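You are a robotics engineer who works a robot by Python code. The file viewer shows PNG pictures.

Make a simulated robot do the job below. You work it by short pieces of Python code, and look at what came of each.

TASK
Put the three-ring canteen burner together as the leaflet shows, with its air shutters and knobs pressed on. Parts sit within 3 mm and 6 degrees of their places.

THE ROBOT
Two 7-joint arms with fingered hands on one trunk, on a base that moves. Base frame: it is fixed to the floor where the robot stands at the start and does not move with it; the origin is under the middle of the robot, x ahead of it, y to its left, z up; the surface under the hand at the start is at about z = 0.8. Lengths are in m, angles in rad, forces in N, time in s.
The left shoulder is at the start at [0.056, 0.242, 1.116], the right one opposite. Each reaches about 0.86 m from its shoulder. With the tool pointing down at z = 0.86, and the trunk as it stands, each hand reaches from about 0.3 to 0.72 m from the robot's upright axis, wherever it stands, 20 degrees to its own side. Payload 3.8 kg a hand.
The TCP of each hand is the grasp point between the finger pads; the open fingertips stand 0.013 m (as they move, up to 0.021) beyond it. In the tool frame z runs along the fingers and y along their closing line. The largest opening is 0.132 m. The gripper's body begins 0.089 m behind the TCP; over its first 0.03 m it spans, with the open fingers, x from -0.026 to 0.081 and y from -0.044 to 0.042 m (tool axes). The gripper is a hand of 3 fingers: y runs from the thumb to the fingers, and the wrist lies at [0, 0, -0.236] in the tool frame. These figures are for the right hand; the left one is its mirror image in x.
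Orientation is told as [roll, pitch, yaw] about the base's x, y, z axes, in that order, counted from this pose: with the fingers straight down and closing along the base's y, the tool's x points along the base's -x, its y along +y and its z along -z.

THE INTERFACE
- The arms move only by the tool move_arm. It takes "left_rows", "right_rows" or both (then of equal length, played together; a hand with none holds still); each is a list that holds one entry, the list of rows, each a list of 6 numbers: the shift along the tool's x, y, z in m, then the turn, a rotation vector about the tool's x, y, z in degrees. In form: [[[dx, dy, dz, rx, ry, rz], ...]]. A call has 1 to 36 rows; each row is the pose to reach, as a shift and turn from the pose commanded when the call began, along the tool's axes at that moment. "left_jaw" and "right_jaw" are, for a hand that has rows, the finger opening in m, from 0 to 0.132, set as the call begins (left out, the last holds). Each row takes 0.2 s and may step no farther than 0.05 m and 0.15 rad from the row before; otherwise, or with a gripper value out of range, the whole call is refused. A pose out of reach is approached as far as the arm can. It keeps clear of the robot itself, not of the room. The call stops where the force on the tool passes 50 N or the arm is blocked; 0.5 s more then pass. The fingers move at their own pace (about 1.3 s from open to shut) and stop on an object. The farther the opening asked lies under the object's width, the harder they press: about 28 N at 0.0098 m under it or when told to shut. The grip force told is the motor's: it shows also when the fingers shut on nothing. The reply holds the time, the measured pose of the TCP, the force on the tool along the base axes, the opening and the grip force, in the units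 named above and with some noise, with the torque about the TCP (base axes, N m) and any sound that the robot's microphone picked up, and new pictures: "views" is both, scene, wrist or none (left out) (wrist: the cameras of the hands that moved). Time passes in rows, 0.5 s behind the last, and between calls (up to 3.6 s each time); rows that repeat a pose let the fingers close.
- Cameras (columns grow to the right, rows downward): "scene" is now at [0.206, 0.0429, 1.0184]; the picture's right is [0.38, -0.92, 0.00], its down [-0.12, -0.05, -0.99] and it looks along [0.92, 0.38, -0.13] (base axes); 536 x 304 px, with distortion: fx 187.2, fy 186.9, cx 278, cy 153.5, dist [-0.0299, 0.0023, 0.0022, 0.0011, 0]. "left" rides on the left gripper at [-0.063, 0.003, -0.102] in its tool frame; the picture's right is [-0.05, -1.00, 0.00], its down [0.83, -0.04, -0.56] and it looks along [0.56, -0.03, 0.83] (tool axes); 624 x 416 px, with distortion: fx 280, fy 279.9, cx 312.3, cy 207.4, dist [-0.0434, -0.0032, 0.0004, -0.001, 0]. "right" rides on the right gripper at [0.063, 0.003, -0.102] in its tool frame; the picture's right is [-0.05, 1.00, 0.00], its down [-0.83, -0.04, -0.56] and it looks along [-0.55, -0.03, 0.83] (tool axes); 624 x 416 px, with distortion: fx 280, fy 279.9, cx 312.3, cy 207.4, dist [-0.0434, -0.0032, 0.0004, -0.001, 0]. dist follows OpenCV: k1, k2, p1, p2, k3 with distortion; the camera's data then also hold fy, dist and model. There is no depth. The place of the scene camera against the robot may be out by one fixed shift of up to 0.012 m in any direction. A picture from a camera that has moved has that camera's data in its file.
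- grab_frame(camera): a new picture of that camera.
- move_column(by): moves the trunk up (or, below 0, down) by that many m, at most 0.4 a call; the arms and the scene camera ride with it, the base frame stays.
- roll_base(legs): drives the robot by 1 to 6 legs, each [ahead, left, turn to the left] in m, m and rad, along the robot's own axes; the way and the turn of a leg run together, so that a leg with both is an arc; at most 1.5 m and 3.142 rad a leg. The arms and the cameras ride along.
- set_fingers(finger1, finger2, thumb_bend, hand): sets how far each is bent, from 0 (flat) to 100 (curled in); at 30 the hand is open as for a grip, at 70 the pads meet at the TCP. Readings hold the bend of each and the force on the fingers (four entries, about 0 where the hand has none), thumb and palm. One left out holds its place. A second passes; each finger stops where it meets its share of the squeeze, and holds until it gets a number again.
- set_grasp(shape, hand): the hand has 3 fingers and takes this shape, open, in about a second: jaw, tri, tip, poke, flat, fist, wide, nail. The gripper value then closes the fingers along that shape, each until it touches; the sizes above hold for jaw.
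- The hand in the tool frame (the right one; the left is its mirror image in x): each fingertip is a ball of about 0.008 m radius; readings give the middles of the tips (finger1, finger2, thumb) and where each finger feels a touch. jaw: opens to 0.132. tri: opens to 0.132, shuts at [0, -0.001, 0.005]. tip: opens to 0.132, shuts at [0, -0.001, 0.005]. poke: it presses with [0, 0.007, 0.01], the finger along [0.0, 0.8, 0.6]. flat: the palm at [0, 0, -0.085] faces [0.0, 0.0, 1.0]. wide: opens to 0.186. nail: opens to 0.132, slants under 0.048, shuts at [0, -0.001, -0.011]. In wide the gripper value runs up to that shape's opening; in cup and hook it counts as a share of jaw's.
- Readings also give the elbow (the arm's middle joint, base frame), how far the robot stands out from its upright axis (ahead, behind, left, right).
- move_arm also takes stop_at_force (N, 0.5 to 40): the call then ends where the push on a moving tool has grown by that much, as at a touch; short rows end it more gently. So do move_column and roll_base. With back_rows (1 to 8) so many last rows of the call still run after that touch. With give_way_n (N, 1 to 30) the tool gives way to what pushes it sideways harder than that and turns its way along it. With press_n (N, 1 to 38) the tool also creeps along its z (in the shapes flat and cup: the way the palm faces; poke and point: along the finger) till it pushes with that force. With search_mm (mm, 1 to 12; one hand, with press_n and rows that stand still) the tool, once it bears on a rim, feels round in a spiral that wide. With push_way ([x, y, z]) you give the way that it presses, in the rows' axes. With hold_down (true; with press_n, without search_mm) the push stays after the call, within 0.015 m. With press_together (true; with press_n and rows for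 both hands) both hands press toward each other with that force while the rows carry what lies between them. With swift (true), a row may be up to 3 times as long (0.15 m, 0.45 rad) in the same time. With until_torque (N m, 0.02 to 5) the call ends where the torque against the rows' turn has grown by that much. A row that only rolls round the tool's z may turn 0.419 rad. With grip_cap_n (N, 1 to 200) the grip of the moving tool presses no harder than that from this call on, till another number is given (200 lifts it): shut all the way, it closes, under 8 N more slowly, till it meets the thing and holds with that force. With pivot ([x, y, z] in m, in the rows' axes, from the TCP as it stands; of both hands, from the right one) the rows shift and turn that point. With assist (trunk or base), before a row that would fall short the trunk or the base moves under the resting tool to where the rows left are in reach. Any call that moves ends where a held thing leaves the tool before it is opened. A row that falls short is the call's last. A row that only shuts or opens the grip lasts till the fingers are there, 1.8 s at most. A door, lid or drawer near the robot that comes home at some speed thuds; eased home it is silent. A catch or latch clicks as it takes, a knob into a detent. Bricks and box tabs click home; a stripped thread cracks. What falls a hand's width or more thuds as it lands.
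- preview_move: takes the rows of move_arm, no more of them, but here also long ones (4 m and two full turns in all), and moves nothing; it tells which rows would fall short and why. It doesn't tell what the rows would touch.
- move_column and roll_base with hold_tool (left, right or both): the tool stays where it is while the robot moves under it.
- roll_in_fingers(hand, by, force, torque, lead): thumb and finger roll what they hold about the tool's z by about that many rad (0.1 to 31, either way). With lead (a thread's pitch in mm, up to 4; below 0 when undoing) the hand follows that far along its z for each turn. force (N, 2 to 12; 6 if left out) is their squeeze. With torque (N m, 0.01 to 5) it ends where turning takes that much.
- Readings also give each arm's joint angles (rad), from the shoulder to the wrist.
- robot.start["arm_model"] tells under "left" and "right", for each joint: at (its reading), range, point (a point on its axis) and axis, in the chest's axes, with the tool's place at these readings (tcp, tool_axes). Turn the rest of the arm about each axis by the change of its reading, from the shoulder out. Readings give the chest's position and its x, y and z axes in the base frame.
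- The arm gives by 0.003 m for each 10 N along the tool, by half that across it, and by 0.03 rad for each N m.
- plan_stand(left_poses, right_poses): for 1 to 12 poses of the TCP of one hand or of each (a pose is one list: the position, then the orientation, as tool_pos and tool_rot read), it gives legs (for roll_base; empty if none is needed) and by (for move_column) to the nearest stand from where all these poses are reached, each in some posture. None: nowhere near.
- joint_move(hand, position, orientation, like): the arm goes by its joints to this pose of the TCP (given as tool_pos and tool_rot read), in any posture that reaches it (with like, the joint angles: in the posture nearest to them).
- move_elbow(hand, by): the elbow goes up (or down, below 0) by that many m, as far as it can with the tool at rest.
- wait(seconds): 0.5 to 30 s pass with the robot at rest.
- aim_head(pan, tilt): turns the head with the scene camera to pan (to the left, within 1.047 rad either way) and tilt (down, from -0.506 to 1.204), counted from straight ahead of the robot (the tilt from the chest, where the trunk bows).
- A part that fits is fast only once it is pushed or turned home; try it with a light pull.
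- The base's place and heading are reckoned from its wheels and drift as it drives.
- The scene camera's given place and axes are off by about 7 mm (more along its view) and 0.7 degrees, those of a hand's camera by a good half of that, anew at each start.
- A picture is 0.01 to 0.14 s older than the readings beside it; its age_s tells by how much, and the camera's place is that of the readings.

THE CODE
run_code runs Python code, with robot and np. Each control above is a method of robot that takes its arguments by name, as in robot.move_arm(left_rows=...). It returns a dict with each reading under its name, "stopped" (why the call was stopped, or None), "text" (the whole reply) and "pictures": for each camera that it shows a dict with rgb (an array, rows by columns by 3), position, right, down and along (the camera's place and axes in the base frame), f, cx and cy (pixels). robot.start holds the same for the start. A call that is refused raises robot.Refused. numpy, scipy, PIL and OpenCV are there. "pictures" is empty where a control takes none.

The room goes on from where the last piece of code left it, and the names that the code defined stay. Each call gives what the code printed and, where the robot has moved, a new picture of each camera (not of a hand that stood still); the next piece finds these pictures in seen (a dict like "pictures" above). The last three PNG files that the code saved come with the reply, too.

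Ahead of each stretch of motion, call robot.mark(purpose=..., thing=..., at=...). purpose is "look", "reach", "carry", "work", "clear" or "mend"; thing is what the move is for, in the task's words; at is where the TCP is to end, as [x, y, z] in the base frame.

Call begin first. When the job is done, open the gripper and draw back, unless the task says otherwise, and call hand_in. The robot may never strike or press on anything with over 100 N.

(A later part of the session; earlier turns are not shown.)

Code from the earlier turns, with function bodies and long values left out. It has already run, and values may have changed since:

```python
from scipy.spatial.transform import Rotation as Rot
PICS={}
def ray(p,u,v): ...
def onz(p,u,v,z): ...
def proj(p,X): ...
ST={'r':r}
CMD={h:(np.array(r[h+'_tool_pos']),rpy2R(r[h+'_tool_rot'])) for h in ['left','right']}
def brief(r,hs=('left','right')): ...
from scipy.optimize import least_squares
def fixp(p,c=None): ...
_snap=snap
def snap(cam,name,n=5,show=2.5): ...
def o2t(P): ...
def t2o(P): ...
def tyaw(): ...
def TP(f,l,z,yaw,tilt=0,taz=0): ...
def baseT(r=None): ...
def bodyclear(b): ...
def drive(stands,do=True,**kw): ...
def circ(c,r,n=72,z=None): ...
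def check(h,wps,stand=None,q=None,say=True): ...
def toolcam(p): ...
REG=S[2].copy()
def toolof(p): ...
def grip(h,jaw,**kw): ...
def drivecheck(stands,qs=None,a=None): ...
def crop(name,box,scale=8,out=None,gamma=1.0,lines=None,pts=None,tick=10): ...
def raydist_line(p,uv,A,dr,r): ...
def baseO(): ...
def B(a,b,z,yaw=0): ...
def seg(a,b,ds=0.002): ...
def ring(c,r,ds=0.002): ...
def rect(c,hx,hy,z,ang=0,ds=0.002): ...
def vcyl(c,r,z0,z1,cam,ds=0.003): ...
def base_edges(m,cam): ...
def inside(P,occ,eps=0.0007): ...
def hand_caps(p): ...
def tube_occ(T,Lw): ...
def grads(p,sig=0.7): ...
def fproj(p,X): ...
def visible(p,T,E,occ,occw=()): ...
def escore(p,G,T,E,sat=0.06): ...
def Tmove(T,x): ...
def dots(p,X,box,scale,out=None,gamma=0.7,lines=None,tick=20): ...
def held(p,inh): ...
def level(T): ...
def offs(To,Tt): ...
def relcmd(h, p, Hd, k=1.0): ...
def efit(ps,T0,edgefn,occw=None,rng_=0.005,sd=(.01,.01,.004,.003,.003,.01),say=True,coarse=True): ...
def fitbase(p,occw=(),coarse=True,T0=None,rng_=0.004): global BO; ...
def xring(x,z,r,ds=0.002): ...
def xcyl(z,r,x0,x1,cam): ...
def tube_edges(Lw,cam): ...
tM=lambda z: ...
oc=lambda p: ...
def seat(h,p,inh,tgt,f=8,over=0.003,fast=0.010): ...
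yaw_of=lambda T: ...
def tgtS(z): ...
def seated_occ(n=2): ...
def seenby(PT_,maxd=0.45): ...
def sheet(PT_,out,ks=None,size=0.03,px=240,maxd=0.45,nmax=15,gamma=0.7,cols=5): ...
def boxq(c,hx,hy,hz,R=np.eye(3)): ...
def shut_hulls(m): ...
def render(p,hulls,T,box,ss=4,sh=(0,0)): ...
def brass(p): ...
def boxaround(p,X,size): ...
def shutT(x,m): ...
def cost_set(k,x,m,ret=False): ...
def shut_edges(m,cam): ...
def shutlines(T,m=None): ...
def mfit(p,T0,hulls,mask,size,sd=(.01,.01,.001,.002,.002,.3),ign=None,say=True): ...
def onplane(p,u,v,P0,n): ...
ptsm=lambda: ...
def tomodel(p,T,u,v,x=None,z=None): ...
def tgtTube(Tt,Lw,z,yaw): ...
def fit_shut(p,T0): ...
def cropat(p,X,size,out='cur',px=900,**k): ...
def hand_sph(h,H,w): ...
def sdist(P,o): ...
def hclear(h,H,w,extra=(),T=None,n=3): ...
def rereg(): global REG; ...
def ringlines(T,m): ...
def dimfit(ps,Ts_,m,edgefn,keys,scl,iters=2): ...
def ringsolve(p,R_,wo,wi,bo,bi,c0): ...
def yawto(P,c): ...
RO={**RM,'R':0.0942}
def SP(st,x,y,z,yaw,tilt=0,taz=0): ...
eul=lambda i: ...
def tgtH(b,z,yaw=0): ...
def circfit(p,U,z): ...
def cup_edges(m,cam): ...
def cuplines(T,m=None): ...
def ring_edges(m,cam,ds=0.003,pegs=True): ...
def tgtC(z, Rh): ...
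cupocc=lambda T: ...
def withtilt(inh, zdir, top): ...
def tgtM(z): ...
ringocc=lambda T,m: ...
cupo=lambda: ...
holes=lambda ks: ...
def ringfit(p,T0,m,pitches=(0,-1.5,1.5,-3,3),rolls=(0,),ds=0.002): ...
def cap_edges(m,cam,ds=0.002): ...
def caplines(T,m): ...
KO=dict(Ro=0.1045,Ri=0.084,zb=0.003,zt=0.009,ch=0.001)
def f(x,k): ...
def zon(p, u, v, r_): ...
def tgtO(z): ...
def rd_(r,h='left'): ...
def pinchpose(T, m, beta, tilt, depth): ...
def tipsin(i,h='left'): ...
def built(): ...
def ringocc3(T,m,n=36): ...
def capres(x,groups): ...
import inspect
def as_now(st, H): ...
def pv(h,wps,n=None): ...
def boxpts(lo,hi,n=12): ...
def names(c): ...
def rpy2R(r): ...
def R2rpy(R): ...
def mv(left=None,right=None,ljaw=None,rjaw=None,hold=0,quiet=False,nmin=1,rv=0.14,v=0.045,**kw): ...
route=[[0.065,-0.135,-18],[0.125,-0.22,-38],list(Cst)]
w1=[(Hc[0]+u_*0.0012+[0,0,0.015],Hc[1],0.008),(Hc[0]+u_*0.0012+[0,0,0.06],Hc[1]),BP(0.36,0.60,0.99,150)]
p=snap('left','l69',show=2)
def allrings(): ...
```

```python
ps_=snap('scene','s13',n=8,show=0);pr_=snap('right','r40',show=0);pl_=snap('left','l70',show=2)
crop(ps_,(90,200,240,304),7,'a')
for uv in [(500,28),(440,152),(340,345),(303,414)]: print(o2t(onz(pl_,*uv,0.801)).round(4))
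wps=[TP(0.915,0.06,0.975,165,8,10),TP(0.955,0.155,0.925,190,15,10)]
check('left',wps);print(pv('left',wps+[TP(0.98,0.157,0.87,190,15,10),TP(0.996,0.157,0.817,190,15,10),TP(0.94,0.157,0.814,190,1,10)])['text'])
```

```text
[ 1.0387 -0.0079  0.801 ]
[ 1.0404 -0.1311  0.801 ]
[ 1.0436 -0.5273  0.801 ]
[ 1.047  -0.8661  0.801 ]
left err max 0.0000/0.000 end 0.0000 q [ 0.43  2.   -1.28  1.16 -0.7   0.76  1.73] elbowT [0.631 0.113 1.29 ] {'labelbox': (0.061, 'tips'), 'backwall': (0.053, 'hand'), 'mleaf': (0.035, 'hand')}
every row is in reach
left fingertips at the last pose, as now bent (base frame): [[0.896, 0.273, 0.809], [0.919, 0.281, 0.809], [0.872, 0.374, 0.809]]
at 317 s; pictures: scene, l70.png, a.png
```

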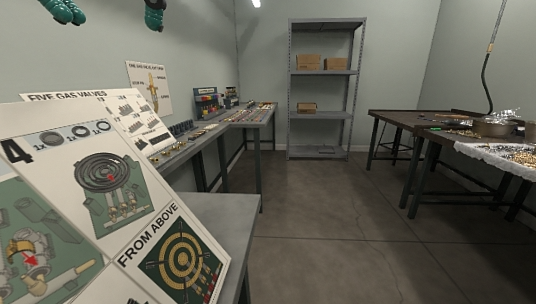

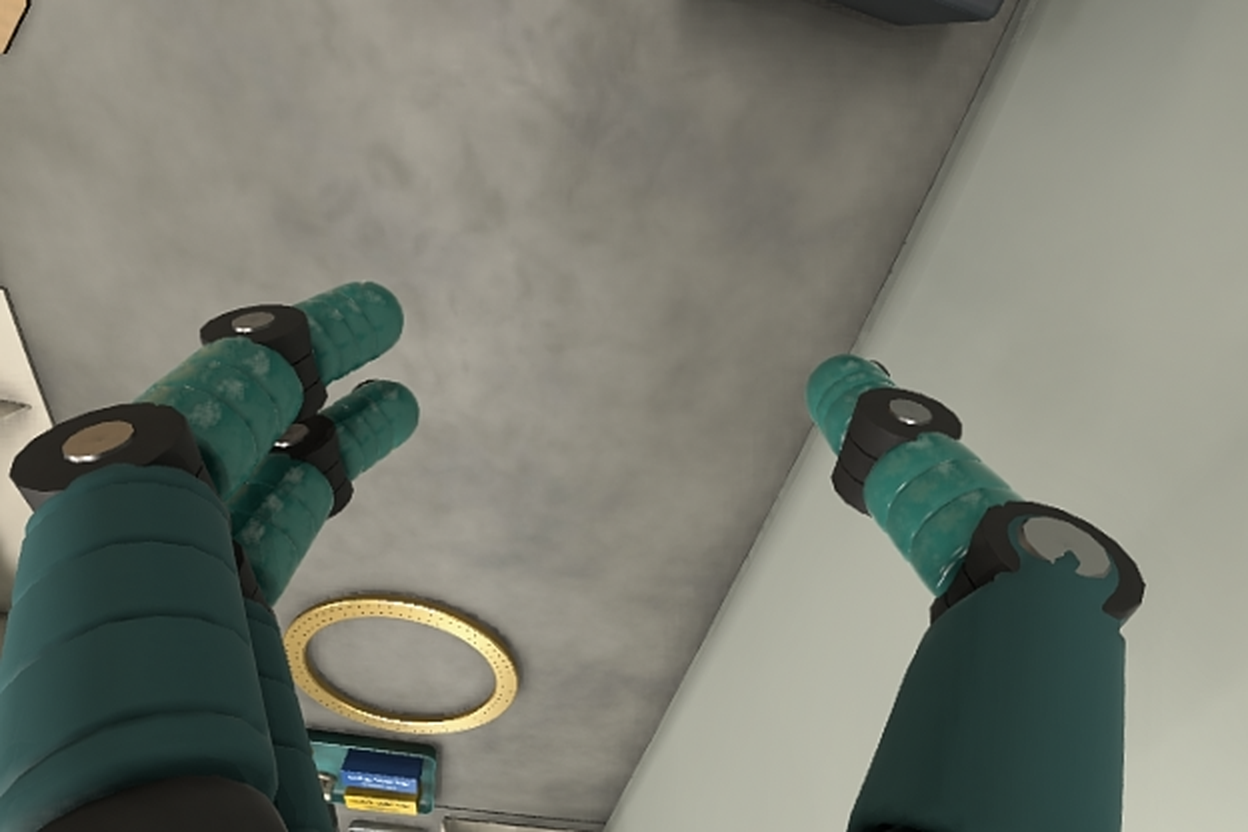

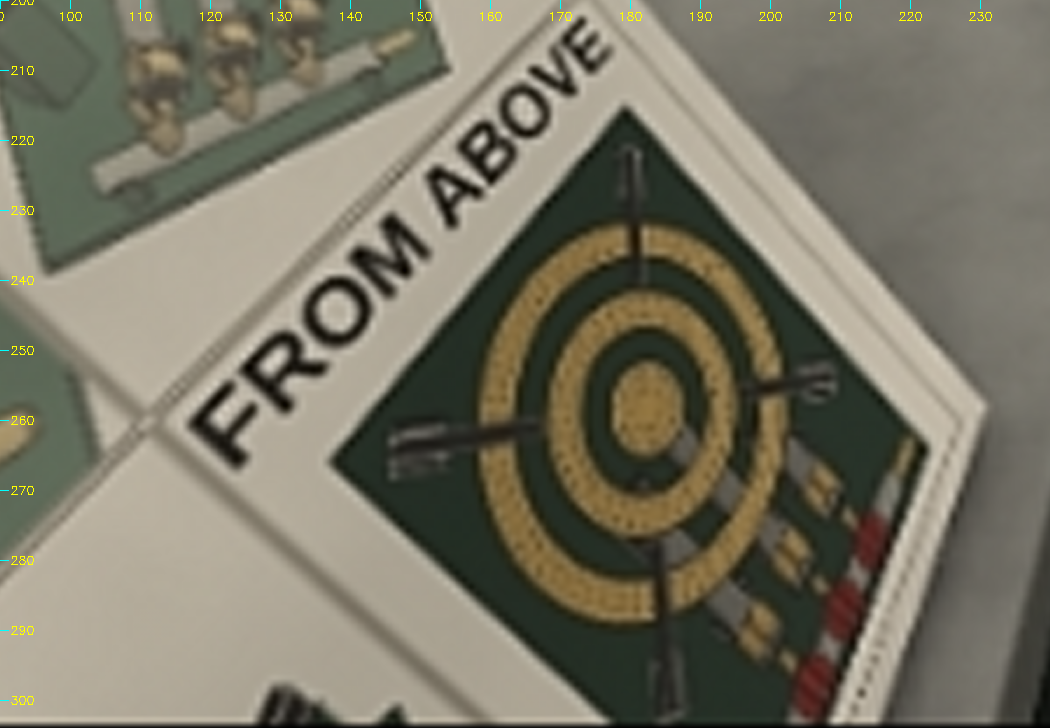

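```python
mv(left=wps,rv=0.2)
p=snap('left','l71',show=2)
```

```text
t 319.6 stopped: None | base [0.2319, -0.1792, -0.687] chest [0.2132, -0.1671, 1.1838]
left pos [0.9033, 0.3238, 0.9245] rot [   0.3   15.1 -159.6] F [1.3, 0.0, 0.3] M [0.01, 0.04, -0.01] w 0.0841 g 0.1 q [0.389, 2.016, -1.265, 1.194, -0.675, 0.73, 1.719] elb [0.5918, 0.2255, 1.2966]
  >> left joints allow a turn about the tool's z of: [4.712, -1.222]
  T [0.9527 0.1536 0.9245] err [-0.002  -0.0018 -0.0005] elbowT [0.629 0.112 1.297] ff [0.1, 0.1, 0.0, 0.0, 0.0, 0.0]
at 320 s; pictures: scene, left, l71.png
```

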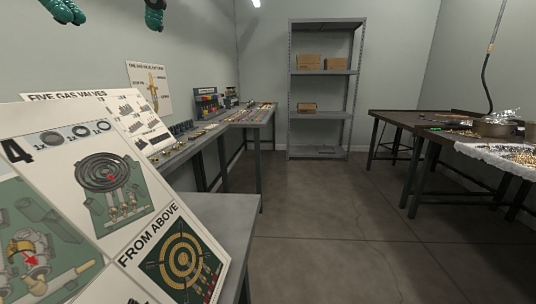

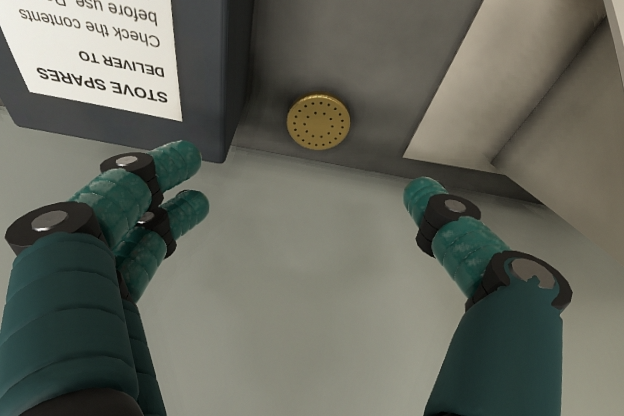

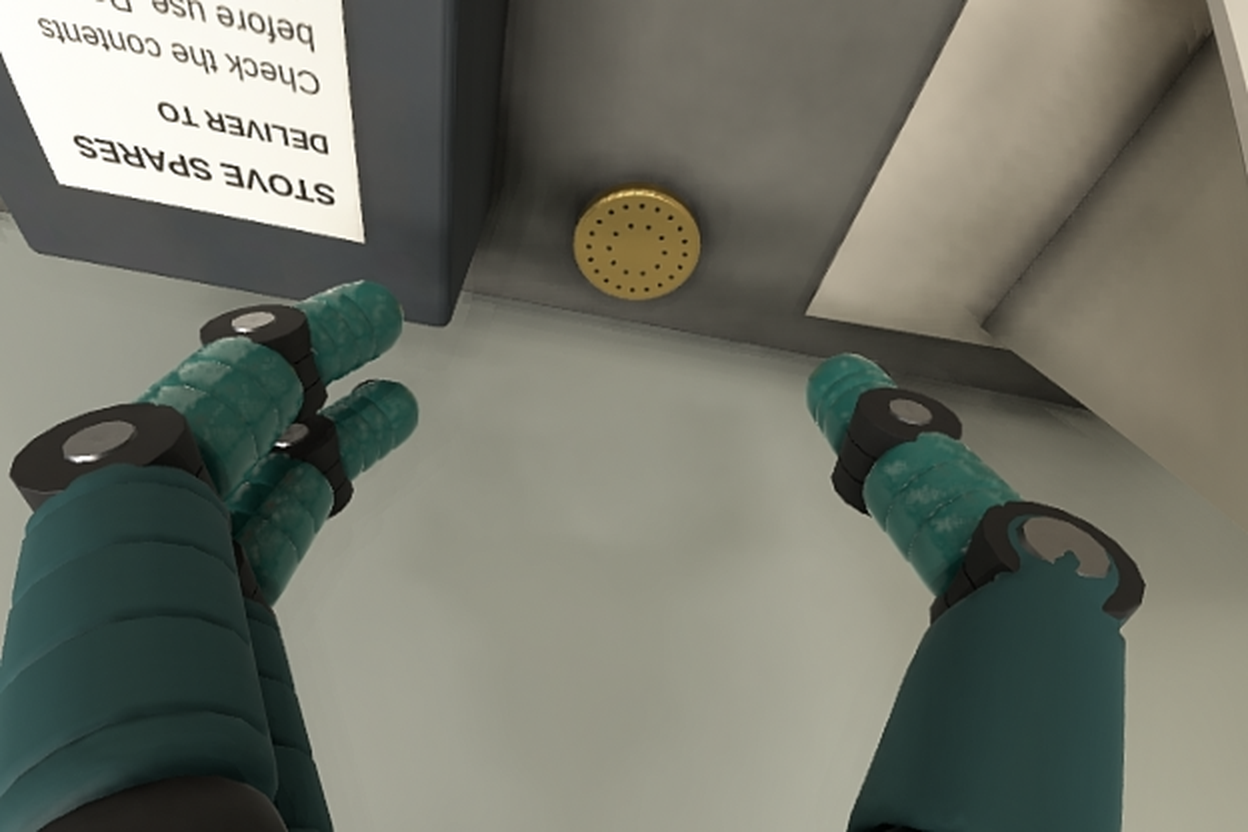

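```python
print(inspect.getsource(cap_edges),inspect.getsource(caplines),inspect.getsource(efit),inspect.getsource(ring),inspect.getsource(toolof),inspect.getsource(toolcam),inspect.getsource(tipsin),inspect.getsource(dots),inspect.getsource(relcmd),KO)
for nm,uv,z in [('box back top',(222.5,163),0.877),('box back bottom',(244,105),0.801),('box side bottom',(254,0),0.801),('wall',(235,147),0.801),('wall',(400,175.5),0.801),('foot corner',(403,157.5),0.803),('foot',(484,0),0.803),('strut',(491,164),0.803),('cap',(318.5,124),0.8105)]:
    print(nm,o2t(onz(p,*uv,z)).round(4))
crop(p,(275,80,365,165),10,'a')
```

```text
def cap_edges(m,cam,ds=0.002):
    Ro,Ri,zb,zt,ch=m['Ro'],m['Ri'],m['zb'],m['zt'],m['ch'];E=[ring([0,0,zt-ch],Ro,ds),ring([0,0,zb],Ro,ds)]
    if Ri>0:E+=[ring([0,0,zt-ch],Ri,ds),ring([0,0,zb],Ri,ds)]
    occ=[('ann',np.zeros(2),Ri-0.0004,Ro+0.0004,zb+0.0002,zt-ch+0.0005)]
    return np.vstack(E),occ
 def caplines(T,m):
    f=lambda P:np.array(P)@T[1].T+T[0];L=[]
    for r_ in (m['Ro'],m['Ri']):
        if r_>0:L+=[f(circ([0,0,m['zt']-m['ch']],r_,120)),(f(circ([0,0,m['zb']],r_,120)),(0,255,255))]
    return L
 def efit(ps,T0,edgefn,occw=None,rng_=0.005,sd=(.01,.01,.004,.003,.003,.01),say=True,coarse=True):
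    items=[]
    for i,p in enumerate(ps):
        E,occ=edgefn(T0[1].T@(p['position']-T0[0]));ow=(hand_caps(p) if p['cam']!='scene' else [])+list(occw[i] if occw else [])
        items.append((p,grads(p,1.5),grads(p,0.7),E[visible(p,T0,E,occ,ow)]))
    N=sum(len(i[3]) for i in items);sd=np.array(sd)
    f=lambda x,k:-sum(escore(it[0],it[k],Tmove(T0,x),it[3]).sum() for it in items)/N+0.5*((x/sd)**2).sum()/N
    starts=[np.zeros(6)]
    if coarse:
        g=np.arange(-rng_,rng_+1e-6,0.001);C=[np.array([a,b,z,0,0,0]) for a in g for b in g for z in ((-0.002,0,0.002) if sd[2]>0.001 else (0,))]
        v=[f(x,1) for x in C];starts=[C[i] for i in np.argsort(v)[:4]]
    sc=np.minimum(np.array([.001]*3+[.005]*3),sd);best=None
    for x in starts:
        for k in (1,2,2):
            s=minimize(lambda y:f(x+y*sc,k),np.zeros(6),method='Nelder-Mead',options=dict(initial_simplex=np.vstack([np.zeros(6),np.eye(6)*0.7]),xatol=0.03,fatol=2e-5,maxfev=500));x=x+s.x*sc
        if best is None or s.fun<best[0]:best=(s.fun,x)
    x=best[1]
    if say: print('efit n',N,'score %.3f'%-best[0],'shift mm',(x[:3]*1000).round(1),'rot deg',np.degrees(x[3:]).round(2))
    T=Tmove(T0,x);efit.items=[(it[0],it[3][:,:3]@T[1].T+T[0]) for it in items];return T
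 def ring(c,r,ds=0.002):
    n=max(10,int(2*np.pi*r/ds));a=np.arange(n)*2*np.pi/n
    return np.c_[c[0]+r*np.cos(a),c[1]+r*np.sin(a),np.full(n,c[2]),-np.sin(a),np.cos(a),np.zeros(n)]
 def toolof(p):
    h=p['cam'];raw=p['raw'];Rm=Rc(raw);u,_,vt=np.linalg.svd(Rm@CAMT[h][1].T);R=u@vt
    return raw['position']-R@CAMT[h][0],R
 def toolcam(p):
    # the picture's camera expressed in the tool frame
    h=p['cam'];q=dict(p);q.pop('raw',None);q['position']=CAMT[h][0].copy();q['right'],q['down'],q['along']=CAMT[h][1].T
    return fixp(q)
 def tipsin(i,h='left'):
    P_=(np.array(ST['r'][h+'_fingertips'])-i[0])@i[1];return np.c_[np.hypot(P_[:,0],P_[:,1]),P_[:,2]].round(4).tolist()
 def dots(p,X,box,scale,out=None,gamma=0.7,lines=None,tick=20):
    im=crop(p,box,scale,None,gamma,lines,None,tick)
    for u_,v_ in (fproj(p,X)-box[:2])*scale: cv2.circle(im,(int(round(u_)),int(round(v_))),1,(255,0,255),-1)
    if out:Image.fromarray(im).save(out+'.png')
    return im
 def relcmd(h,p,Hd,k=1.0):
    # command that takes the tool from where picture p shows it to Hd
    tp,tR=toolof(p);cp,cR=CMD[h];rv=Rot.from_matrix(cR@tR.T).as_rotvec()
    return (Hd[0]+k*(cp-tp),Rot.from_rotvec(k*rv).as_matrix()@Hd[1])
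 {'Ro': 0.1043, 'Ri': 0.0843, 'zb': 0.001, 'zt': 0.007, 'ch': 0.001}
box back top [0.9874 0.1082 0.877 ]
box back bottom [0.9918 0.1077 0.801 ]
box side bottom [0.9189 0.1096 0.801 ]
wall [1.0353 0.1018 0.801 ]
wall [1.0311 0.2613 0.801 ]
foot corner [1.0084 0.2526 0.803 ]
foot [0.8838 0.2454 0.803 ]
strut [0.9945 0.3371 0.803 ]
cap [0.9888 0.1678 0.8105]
at 320 s; pictures: a.png
```

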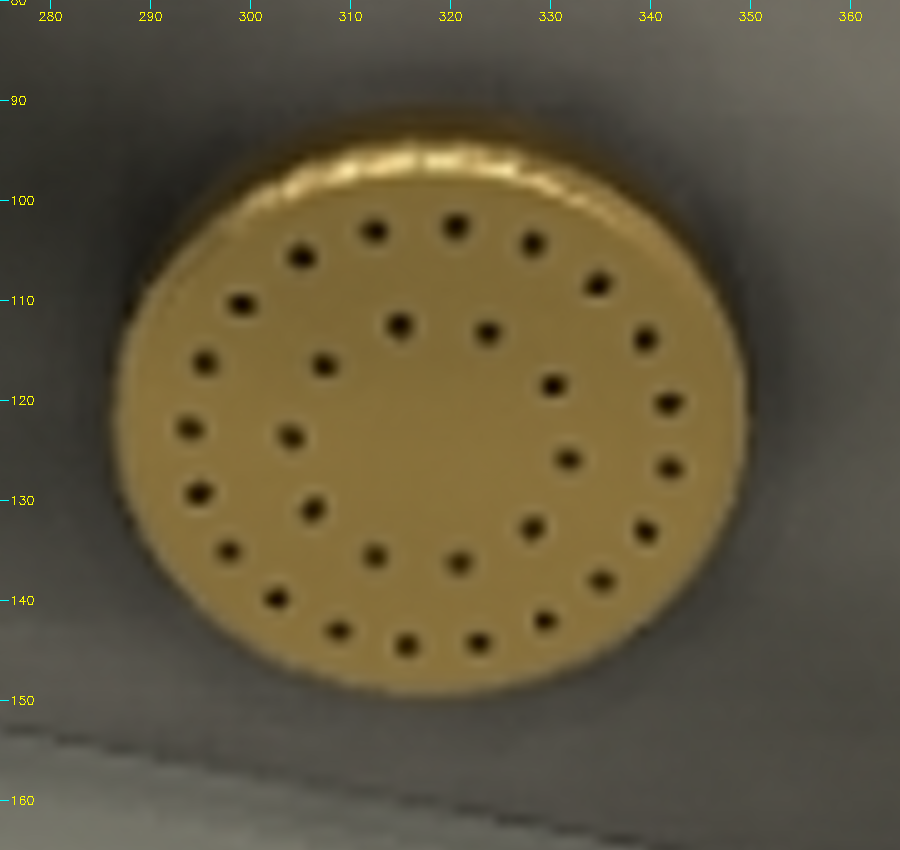

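```python
from scipy import ndimage as ndi
def holes_px(p,box,s1=0.8,s2=2.5,thr=0.12):
    x0,y0,x1,y1=[int(v) for v in box];x0=max(x0,0);y0=max(y0,0);g=p['rgb'][y0:y1,x0:x1].astype(float);L_=np.log(g[...,0]+g[...,1]+20)
    bgc=ndi.median_filter(g,size=(9,9,1));yel=(bgc[...,0]-bgc[...,2])/(bgc[...,0]+bgc[...,2]+20)>0.2
    D=ndi.gaussian_filter(ndi.grey_closing(L_,size=(7,7))-L_,s1)*yel*(bgc[...,1]>0.6*bgc[...,0])
    mx=(D==ndi.maximum_filter(D,5))&(D>thr);out=[]
    for v_,u_ in zip(*np.nonzero(mx)):
        if 2<=u_<D.shape[1]-2 and 2<=v_<D.shape[0]-2:
            W_=np.clip(D[v_-2:v_+3,u_-2:u_+3]-0.3*D[v_,u_],0,None);yy,xx=np.mgrid[-2:3,-2:3]
            out.append((x0+u_+(W_*xx).sum()/W_.sum(),y0+v_+(W_*yy).sum()/W_.sum()))
    return np.array(out)
hp=holes_px(p,(280,85,356,156));print(len(hp))
Pz=np.array([onz(p,u_,v_,0.8105) for u_,v_ in hp]);c_=Pz.mean(0);rr_=np.linalg.norm((Pz-c_)[:,:2],axis=1);print(o2t(c_),np.sort(rr_).round(4))
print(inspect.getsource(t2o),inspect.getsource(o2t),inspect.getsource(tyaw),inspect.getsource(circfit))
```

```text
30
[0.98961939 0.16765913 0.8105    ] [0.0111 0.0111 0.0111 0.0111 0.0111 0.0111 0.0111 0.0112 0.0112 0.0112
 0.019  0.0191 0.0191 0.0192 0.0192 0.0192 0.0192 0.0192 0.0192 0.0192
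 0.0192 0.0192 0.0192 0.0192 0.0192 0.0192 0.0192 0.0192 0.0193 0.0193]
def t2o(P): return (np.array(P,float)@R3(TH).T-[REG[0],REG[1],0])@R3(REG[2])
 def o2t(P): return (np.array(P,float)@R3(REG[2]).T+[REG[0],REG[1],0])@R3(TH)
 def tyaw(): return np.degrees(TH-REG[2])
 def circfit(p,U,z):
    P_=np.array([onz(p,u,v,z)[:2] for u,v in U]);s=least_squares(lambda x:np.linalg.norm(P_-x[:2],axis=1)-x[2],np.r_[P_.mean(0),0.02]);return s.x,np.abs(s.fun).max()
at 320 s; pictures: none, as the robot has not moved
```

```python
def rereg_pts(pairs,sb=0.008,sh=1.2):
    global REG
    b0=baseT();x0=REG.copy()
    def res(x):
        global REG
        REG=x;b=baseT()
        return np.r_[(b[:2]-b0[:2])/sb,(b[2]-b0[2])/sh,np.concatenate([(o2t(Po)[:2]-Pt)/s for Po,Pt,s in pairs])]
    s=least_squares(res,x0,x_scale=0.001);res(s.x);REG=s.x.copy();print('REG',REG.round(4),'stand',baseT().round(3))
capS=c_.copy()
rereg_pts([(capS,[0.995,0.144],0.002)]);print(o2t(capS),bodyclear(baseT()))
for nm,uv,z in [('box back top',(222.5,163),0.877),('box back bottom',(244,105),0.801),('box side bottom',(254,0),0.801),('wall',(235,147),0.801),('wall',(400,175.5),0.801),('foot corner',(403,157.5),0.803),('foot',(484,0),0.803)]:
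    print(nm,o2t(onz(p,*uv,z)).round(4))
tc=toolcam(p)
def ontx(tc,u,v,x):
    d=ray(tc,u,v);return tc['position']+d*(x-tc['position'][0])/d[0]
for nm,uv,x_ in [('f mid pin',(49,221),-0.0235),('f mid outer',(5,237),-0.0225),('f dist pin',(126,161),-0.0215),('f dist outer',(100,166),-0.021),('th mid pin',(532,271),-0.0115),('th mid outer',(571,295),-0.0105),('th dist pin',(455,206),-0.0095),('th dist outer',(480,214),-0.009)]:
    print(nm,ontx(tc,*uv,x_).round(4))
print(ST['r']['left_fingertips'],ST['r']['left_bend'])
```

```text
REG [ 0.0093 -0.005  -0.0315] stand [  0.2    -0.228 -50.839]
[0.99518792 0.1443458  0.8105    ] (np.float64(0.018), np.float64(0.017))
box back top [0.9917 0.0849 0.877 ]
box back bottom [0.996  0.0843 0.801 ]
box side bottom [0.9232 0.0879 0.801 ]
wall [1.0394 0.0775 0.801 ]
wall [1.0388 0.237  0.801 ]
foot corner [1.0159 0.2289 0.803 ]
foot [0.8911 0.2245 0.803 ]
f mid pin [-0.0235  0.0536 -0.0544]
f mid outer [-0.0225  0.0602 -0.0591]
f dist pin [-0.0215  0.056  -0.0202]
f dist outer [-0.021   0.0627 -0.0234]
th mid pin [-0.0115 -0.0604 -0.0515]
th mid outer [-0.0105 -0.067  -0.0584]
th dist pin [-0.0095 -0.0544 -0.0186]
th dist outer [-0.009  -0.0621 -0.0223]
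[[-0.012, 0.0511, 0.0057], [0.0121, 0.0515, 0.0045], [0.0005, -0.0521, 0.0057]] [44.0, 44.0, 45.0]
at 320 s; pictures: none, as the robot has not moved
```

```python
Rs=TP(0,0,0,190,15,10)[1];yd=t2o([0,1,0])-t2o([0,0,0]);fd=t2o([1,0,0])-t2o([0,0,0])
mid=np.r_[capS[:2],0.809+0.012*np.sin(np.radians(15))]-Rs[:,1]*0.0155
Hs=(mid-Rs@[0,0,0.0055],Rs);print(o2t(Hs[0]))
Hh=(Hs[0]-Rs[:,2]*0.018,Rs)
wps=[(Hh[0]-Rs[:,2]*0.03,Rs),(Hh[0],Rs,0.02)]
check('left',wps)
mv(left=wps)
p=snap('left','l72',show=2)
```

```text
[0.9910945  0.15936313 0.81741842]
left err max 0.0000/0.000 end 0.0000 q [ 0.39  1.69 -1.28  0.78 -0.64  0.77  1.59] elbowT [0.665 0.088 1.196] {'mleaf': (0.038, 'hand'), 'labelbox': (0.026, 'hand'), 'backwall': (0.021, 'hand')}
t 321.0 stopped: None | base [0.2318, -0.1792, -0.687] chest [0.2132, -0.1672, 1.1838]
left pos [0.9241, 0.355, 0.837] rot [   0.4   15.1 -158.8] F [0.2, 0.6, 0.1] M [0.02, 0.01, -0.01] w 0.0841 g 0.0 q [0.374, 1.703, -1.276, 0.808, -0.628, 0.759, 1.58] elb [0.6242, 0.2271, 1.2008]
  >> left joints allow a turn about the tool's z of: [4.712, -1.396]
  T [0.9846 0.1576 0.837 ] err [-0.0017 -0.0014  0.0022] elbowT [0.665 0.092 1.201] ff [0.0, 0.0, 0.0, 0.0, 0.1, 0.0]
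at 321 s; pictures: scene, left, l72.png
```

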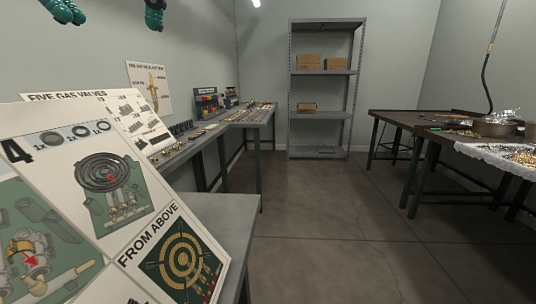

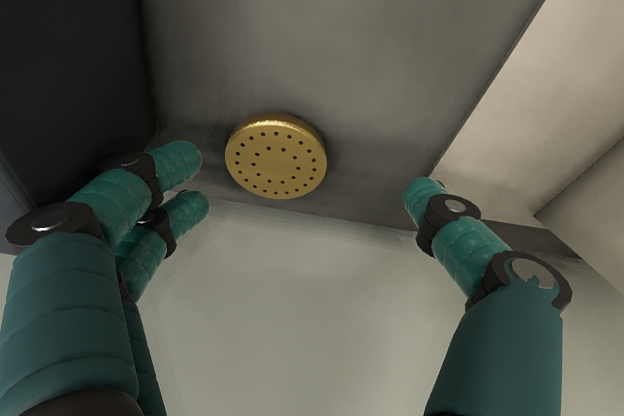

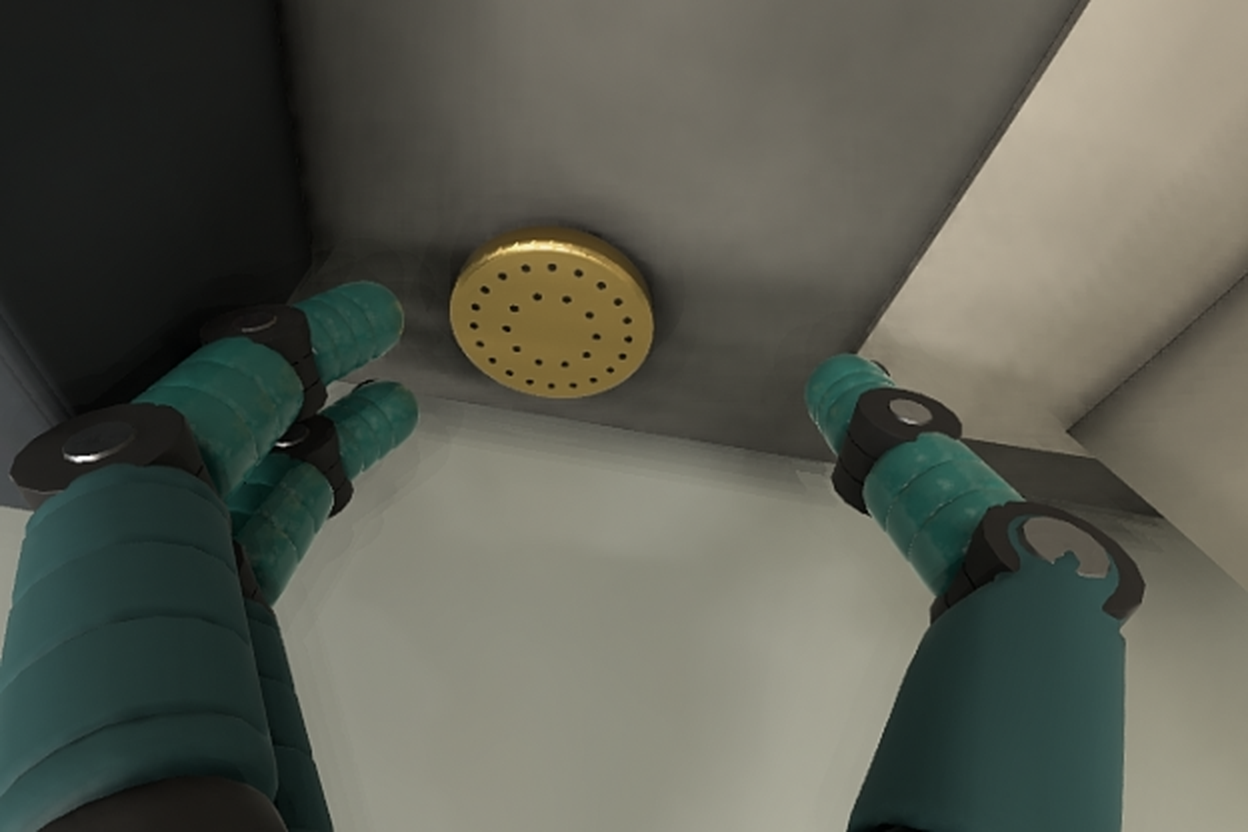

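```python
def holefit(p,hp,T0,rings,fixn=False,say=True,it=3):
    # rings: [(radius,count)]; T0: frame at the middle of the perforated face. Fits centre, normal and each ring's phase.
    T=T0
    for _ in range(it):
        D=np.array([ray(p,u_,v_) for u_,v_ in hp]);o=p['position'];n_=T[1][:,2];P=o+D*(((T[0]-o)@n_)/(D@n_))[:,None];Q=(P-T[0])@T[1]
        r_=np.hypot(Q[:,0],Q[:,1]);a_=np.arctan2(Q[:,1],Q[:,0]);RR=np.array([q[0] for q in rings]);cl=np.abs(r_[:,None]-RR).argmin(1);ok=np.abs(r_-RR[cl])<0.0028
        ph=np.array([np.angle(np.exp(1j*rings[i][1]*a_[ok&(cl==i)]).sum())/rings[i][1] for i in range(len(rings))]);N_=np.array([q[1] for q in rings])
        k_=np.round((a_-ph[cl])*N_[cl]/2/np.pi)
        def mod(x):
            Tn=(T[0]+x[:3],T[1] if fixn else T[1]@Rot.from_rotvec([x[3],x[4],0]).as_matrix());an=(ph+x[5:])[cl]+2*np.pi*k_/N_[cl]
            return Tn,(np.c_[RR[cl]*np.cos(an),RR[cl]*np.sin(an),0*an]@Tn[1].T+Tn[0])
        s=least_squares(lambda x:np.r_[(proj(p,mod(x)[1])-hp)[ok].ravel(),1e-3*x],np.zeros(5+len(rings)),x_scale=np.r_[[.001]*3,[.01]*(2+len(rings))],loss='soft_l1',f_scale=0.3)
        T=mod(s.x)[0]
    if say: print('holefit n',ok.sum(),'of',len(hp),'rms px %.3f'%np.sqrt(np.mean(s.fun[:2*ok.sum()]**2)))
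    return T
hpA=holes_px(PICS['l71'],(280,85,356,156));hpB=holes_px(p,(222,115,330,200));print(len(hpB))
Pz=np.array([onz(p,u_,v_,0.8105) for u_,v_ in hpB]);c_=Pz.mean(0);print(o2t(c_),np.sort(np.linalg.norm((Pz-c_)[:,:2],axis=1)).round(4))
for rs in ([(0.01113,10),(0.0192,20)],):
    for pp,hh,c0 in ((PICS['l71'],hpA,capS),(p,hpB,c_)):
        T_=holefit(pp,hh,(c0,np.eye(3)),rs);print(o2t(T_[0]).round(4),T_[1][:,2].round(4))
crop(p,(215,105,335,205),8,'a')
```

```text
40
[0.98907757 0.14650255 0.8105    ] [0.0059 0.0074 0.0076 0.0106 0.0108 0.0134 0.0137 0.0139 0.0142 0.0143
 0.0151 0.0153 0.0155 0.0156 0.0162 0.0165 0.0167 0.018  0.0183 0.0197
 0.0199 0.0211 0.0212 0.0214 0.0216 0.0224 0.0226 0.0228 0.0229 0.0231
 0.0233 0.0235 0.0236 0.0237 0.0237 0.024  0.0241 0.0243 0.0243 0.0258]
holefit n 30 of 30 rms px 0.060
[0.9953 0.1444 0.8104] [-0.e+00 -9.e-04  1.e+00]
holefit n 25 of 40 rms px 2.890
[0.9901 0.1442 0.8084] [-0.3752 -0.2644  0.8885]
at 321 s; pictures: a.png
```

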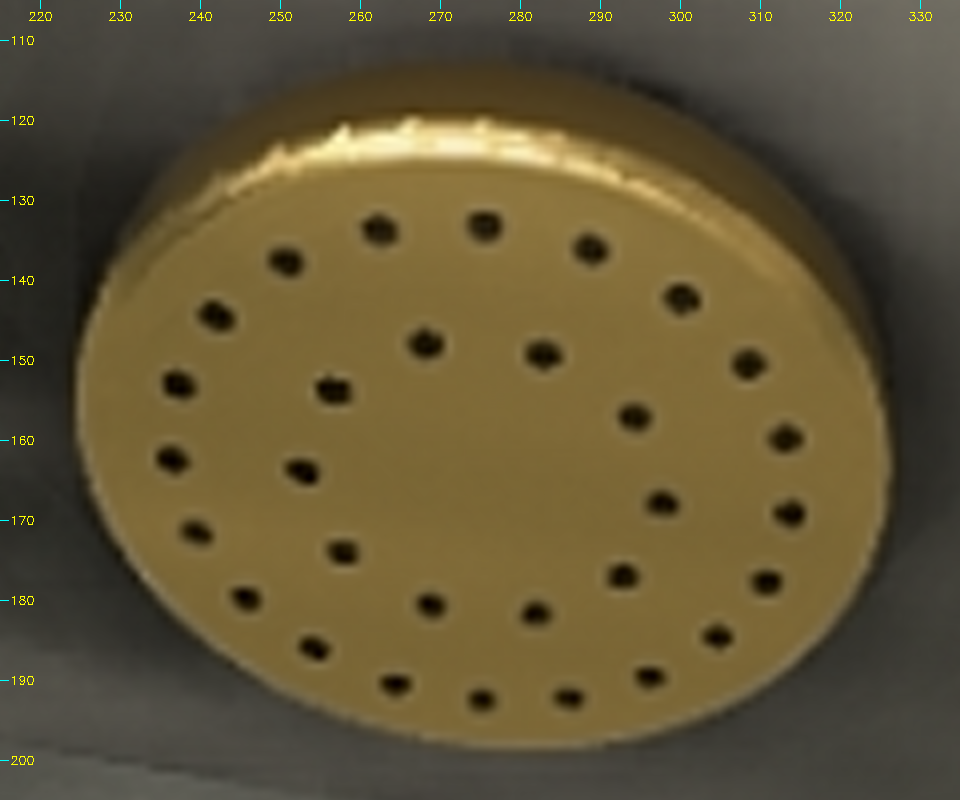

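```python
SC=[(0.01113,10),(0.0192,20)]
hpB=holes_px(p,(222,115,330,200),thr=0.4);print(len(hpB))
Pz=np.array([onz(p,u_,v_,0.8105) for u_,v_ in hpB]);c_=Pz.mean(0);print(o2t(c_),np.sort(np.linalg.norm((Pz-c_)[:,:2],axis=1)).round(4))
TS=holefit(p,hpB,(c_,np.eye(3)),SC);print(o2t(TS[0]).round(4),TS[1][:,2].round(4))
Ht=toolof(p);print('cap top centre in tool',(Ht[1].T@(TS[0]-Ht[0])).round(4),'tool',o2t(Ht[0]).round(4),'cmd-tool',(CMD['left'][0]-Ht[0]).round(4))
f_=lambda r_,z_:circ([0,0,z_],r_,120)@TS[1].T+TS[0]
crop(p,(215,105,335,205),8,'a',lines=[f_(0.0251,-0.002),(f_(0.0251,-0.0075),(0,255,255)),(f_(0.023,0),(255,0,0))])
```

```text
31
[0.9931994  0.14555275 0.8105    ] [0.0101 0.0103 0.0104 0.0108 0.0109 0.0114 0.0114 0.0118 0.0118 0.012
 0.0181 0.0182 0.0182 0.0183 0.0183 0.0185 0.0186 0.0188 0.0188 0.0191
 0.0192 0.0194 0.0194 0.0196 0.0197 0.0198 0.0199 0.0199 0.02   0.0201
 0.0286]
holefit n 30 of 31 rms px 0.042
[0.9946 0.1454 0.8099] [0.0014 0.0022 1.    ]
cap top centre in tool [0.0005 0.0142 0.0266] tool [0.985  0.1583 0.8354] cmd-tool [ 0.0015  0.0006 -0.0006]
at 321 s; pictures: a.png
```

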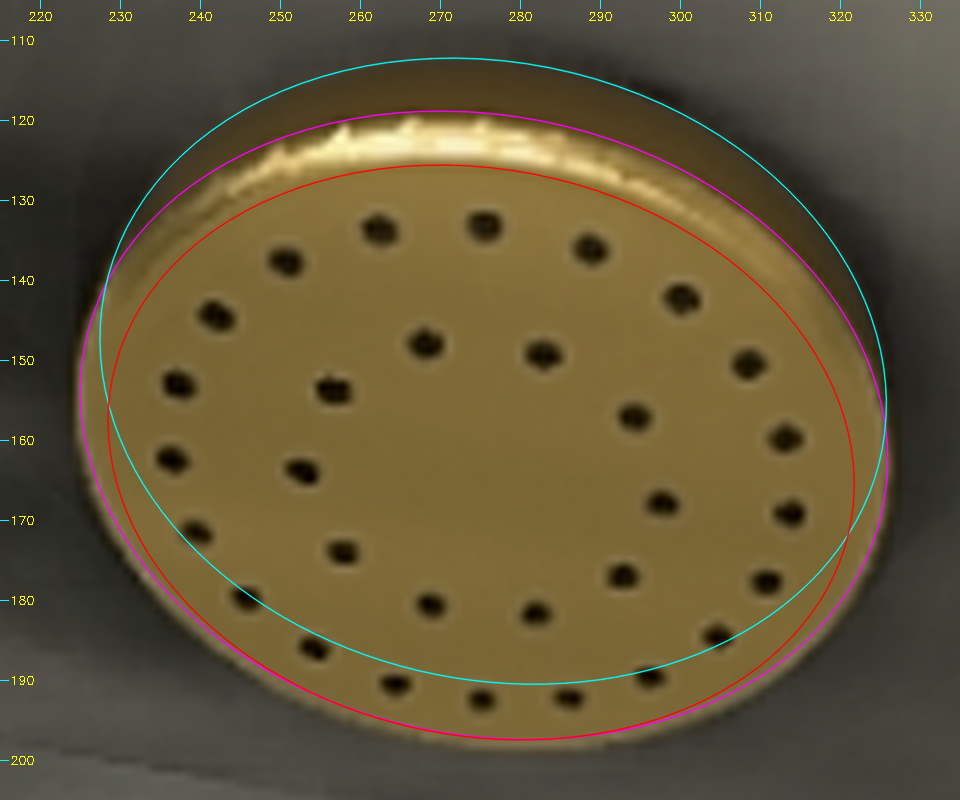

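```python
tips=np.array(ST['r']['left_fingertips']);lowz=(Ht[0]+Ht[1]@tips[0])[2]-TS[0][2]
dz=lowz-(-0.001+0.0007);print('lower by',dz)
Hc=CMD['left'];tgt=Hc[0]+Hc[1][:,2]*dz/np.cos(np.radians(15))-Hc[1][:,1]*0.001
mv(left=[(tgt,Hc[1],0.006)],stop_at_force=3)
robot.mark(purpose='reach',thing='small cap',at=list(map(float,tgt)))
grip('left',0.0,grip_cap_n=3.5)
p=snap('left','l73',show=2)
```

```text
lower by 0.017462110840818647
t 322.2 stopped: None | base [0.2319, -0.1792, -0.687] chest [0.2132, -0.1672, 1.1838]
left pos [0.9298, 0.359, 0.8173] rot [   0.2   15.1 -158.7] F [-0.2, -0.3, 2.2] M [-0.1, -0.02, -0.03] w 0.0841 g 0.0 q [0.387, 1.621, -1.269, 0.693, -0.632, 0.785, 1.546] elb [0.6267, 0.2189, 1.1719]
  >> left_touch: [[-0.016, 0.0526, 0.0139], -, -]
  >> left joints allow a turn about the tool's z of: [4.712, -1.571]
  T [0.991  0.1603 0.8173] err [ 0.  0. -0.] elbowT [0.666 0.083 1.172] ff [1.8, 0.0, 0.1, 0.0, 0.0, 0.0]
t 325.7 stopped: None | base [0.2319, -0.1792, -0.687] chest [0.2129, -0.1674, 1.1838]
left pos [0.9301, 0.3577, 0.8184] rot [ 1.000e-01  1.520e+01 -1.583e+02] F [0.0, -1.1, 3.1] M [-0.07, -0.05, -0.03] w 0.0391 g 3.7 q [0.393, 1.628, -1.276, 0.707, -0.644, 0.778, 1.569] elb [0.6278, 0.2203, 1.1769]
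  >> left_mean force: [0.23, -0.36, 2.61]
  >> left_touch: [[-0.0133, 0.0384, 0.0113], [0.0083, 0.031, 0.0111], [-0.0006, -0.0139, 0.009]]
  >> right_mean force: [0.09, 0.07, -0.08]
  >> left joints allow a turn about the tool's z of: [4.712, -1.571]
  tips [[-0.0123, 0.0394, 0.0055], [0.0121, 0.035, 0.0048], [-0.0003, -0.0201, 0.0046]] ff [2.7, 1.0, 0.0, 0.0, 2.1, 0.1] bend [50.0, 54.0, 64.0]
at 326 s; pictures: scene, left, l73.png
```

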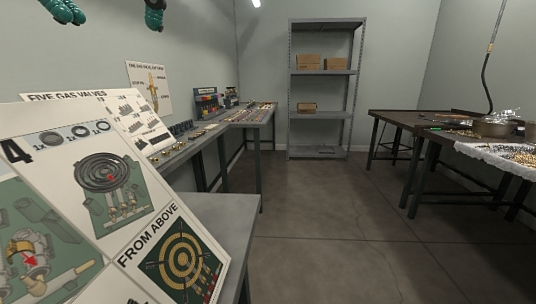

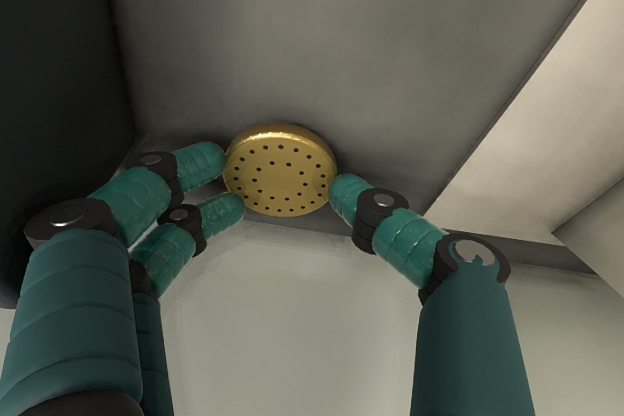

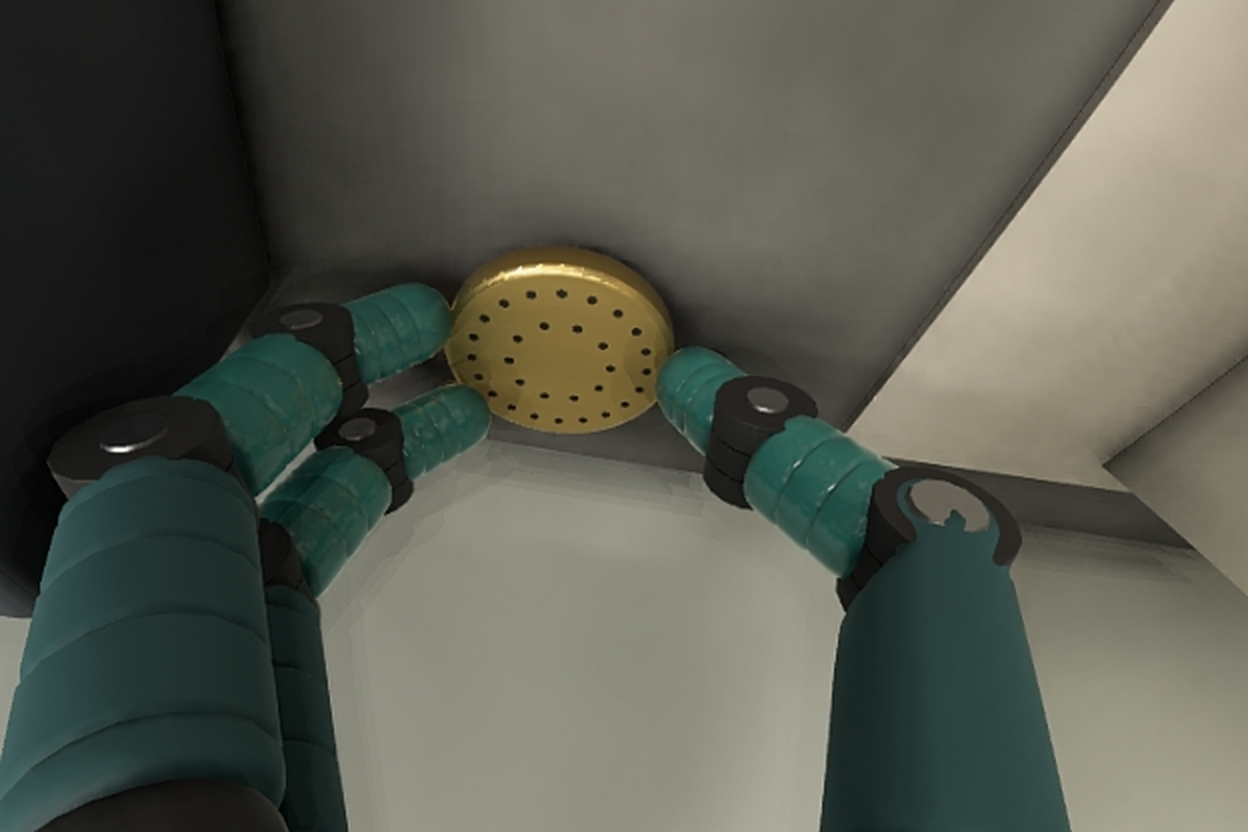

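```python
def capfit(p,T0,rings,R_=0.03,thr=0.4,**k):
    U=proj(p,circ([0,0,0],R_,24)@T0[1].T+T0[0]);box=(*U.min(0)-3,*U.max(0)+3)
    hp=holes_px(p,box,thr=thr);capfit.hp=hp
    if len(rings)==2 and rings[0][0]<0.02:
        D=np.array([ray(p,u_,v_) for u_,v_ in hp]);o=p['position'];n_=T0[1][:,2];P=o+D*(((T0[0]-o)@n_)/(D@n_))[:,None];Q=((P-T0[0])@T0[1])[:,:2]
        g=np.arange(-0.01,0.0101,0.0005);RR=np.array([q[0] for q in rings])
        sc=[(np.minimum(np.abs(np.linalg.norm(Q-[a,b],axis=1)[:,None]-RR).min(1),0.001).sum(),a,b) for a in g for b in g];_,a,b=min(sc);T0=(T0[0]+T0[1]@[a,b,0],T0[1])
    return holefit(p,hp,T0,rings,**k)
TS=capfit(p,TS,SC);Ht=toolof(p);print(o2t(TS[0]).round(4),TS[1][:,2].round(4))
inS=(Ht[1].T@(TS[0]-Ht[0]),Ht[1].T@TS[1]);print(inS[0].round(4),tipsin(inS))
```

```text
holefit n 30 of 36 rms px 0.059
[0.9929 0.1471 0.8102] [0.001  0.0027 1.    ]
[-0.0009  0.0103  0.0079] [[0.0313, -0.0007], [0.0273, 0.0064], [0.0304, 0.0034]]
at 326 s; pictures: none, as the robot has not moved
```

```python
dv=t2o([0.938,0.158,0])-np.r_[TS[0][:2],0];Hc=CMD['left']
robot.mark(purpose='work',thing='small cap',at=list(map(float,Hc[0]+dv)))
mv(left=[(Hc[0]+dv,Hc[1],0.012)])
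p=snap('left','l74',show=2)
Ht=toolof(p);TS=capfit(p,(Ht[0]+Ht[1]@inS[0],np.eye(3)),SC);print(o2t(TS[0]).round(4),TS[1][:,2].round(4))
inS=(Ht[1].T@(TS[0]-Ht[0]),Ht[1].T@TS[1]);print(inS[0].round(4),tipsin(inS),'cmd-tool',(CMD['left'][0]-Ht[0]).round(4))
```

```text
t 327.5 stopped: None | base [0.2319, -0.1792, -0.687] chest [0.2131, -0.1674, 1.1838]
left pos [0.8734, 0.3598, 0.8196] rot [  -0.2   15.2 -158.4] F [1.4, -0.2, 2.7] M [0.0, 0.0, -0.02] w 0.0377 g 3.2 q [0.216, 1.829, -1.297, 1.108, -0.496, 0.536, 1.564] elb [0.6083, 0.2373, 1.237]
  >> left_touch: [[-0.0092, 0.0324, 0.0078], [0.0068, 0.0333, 0.0145], [-0.0018, -0.0131, 0.0093]]
  >> left joints allow a turn about the tool's z of: [4.712, -1.396]
  T [0.9359 0.1724 0.8196] err [-0.0004  0.001   0.0023] elbowT [0.652 0.105 1.237] ff [2.2, 1.4, 0.0, 0.0, 3.2, 0.0]
holefit n 30 of 31 rms px 0.111
[0.9393 0.162  0.8109] [-9.0e-04  1.3e-03  1.0e+00]
[0.0003 0.0098 0.0092] [[0.0319, 0.0003], [0.0255, 0.0072], [0.0267, 0.0052]] cmd-tool [ 0.0011  0.0003 -0.0024]
at 328 s; pictures: scene, left, l74.png
```

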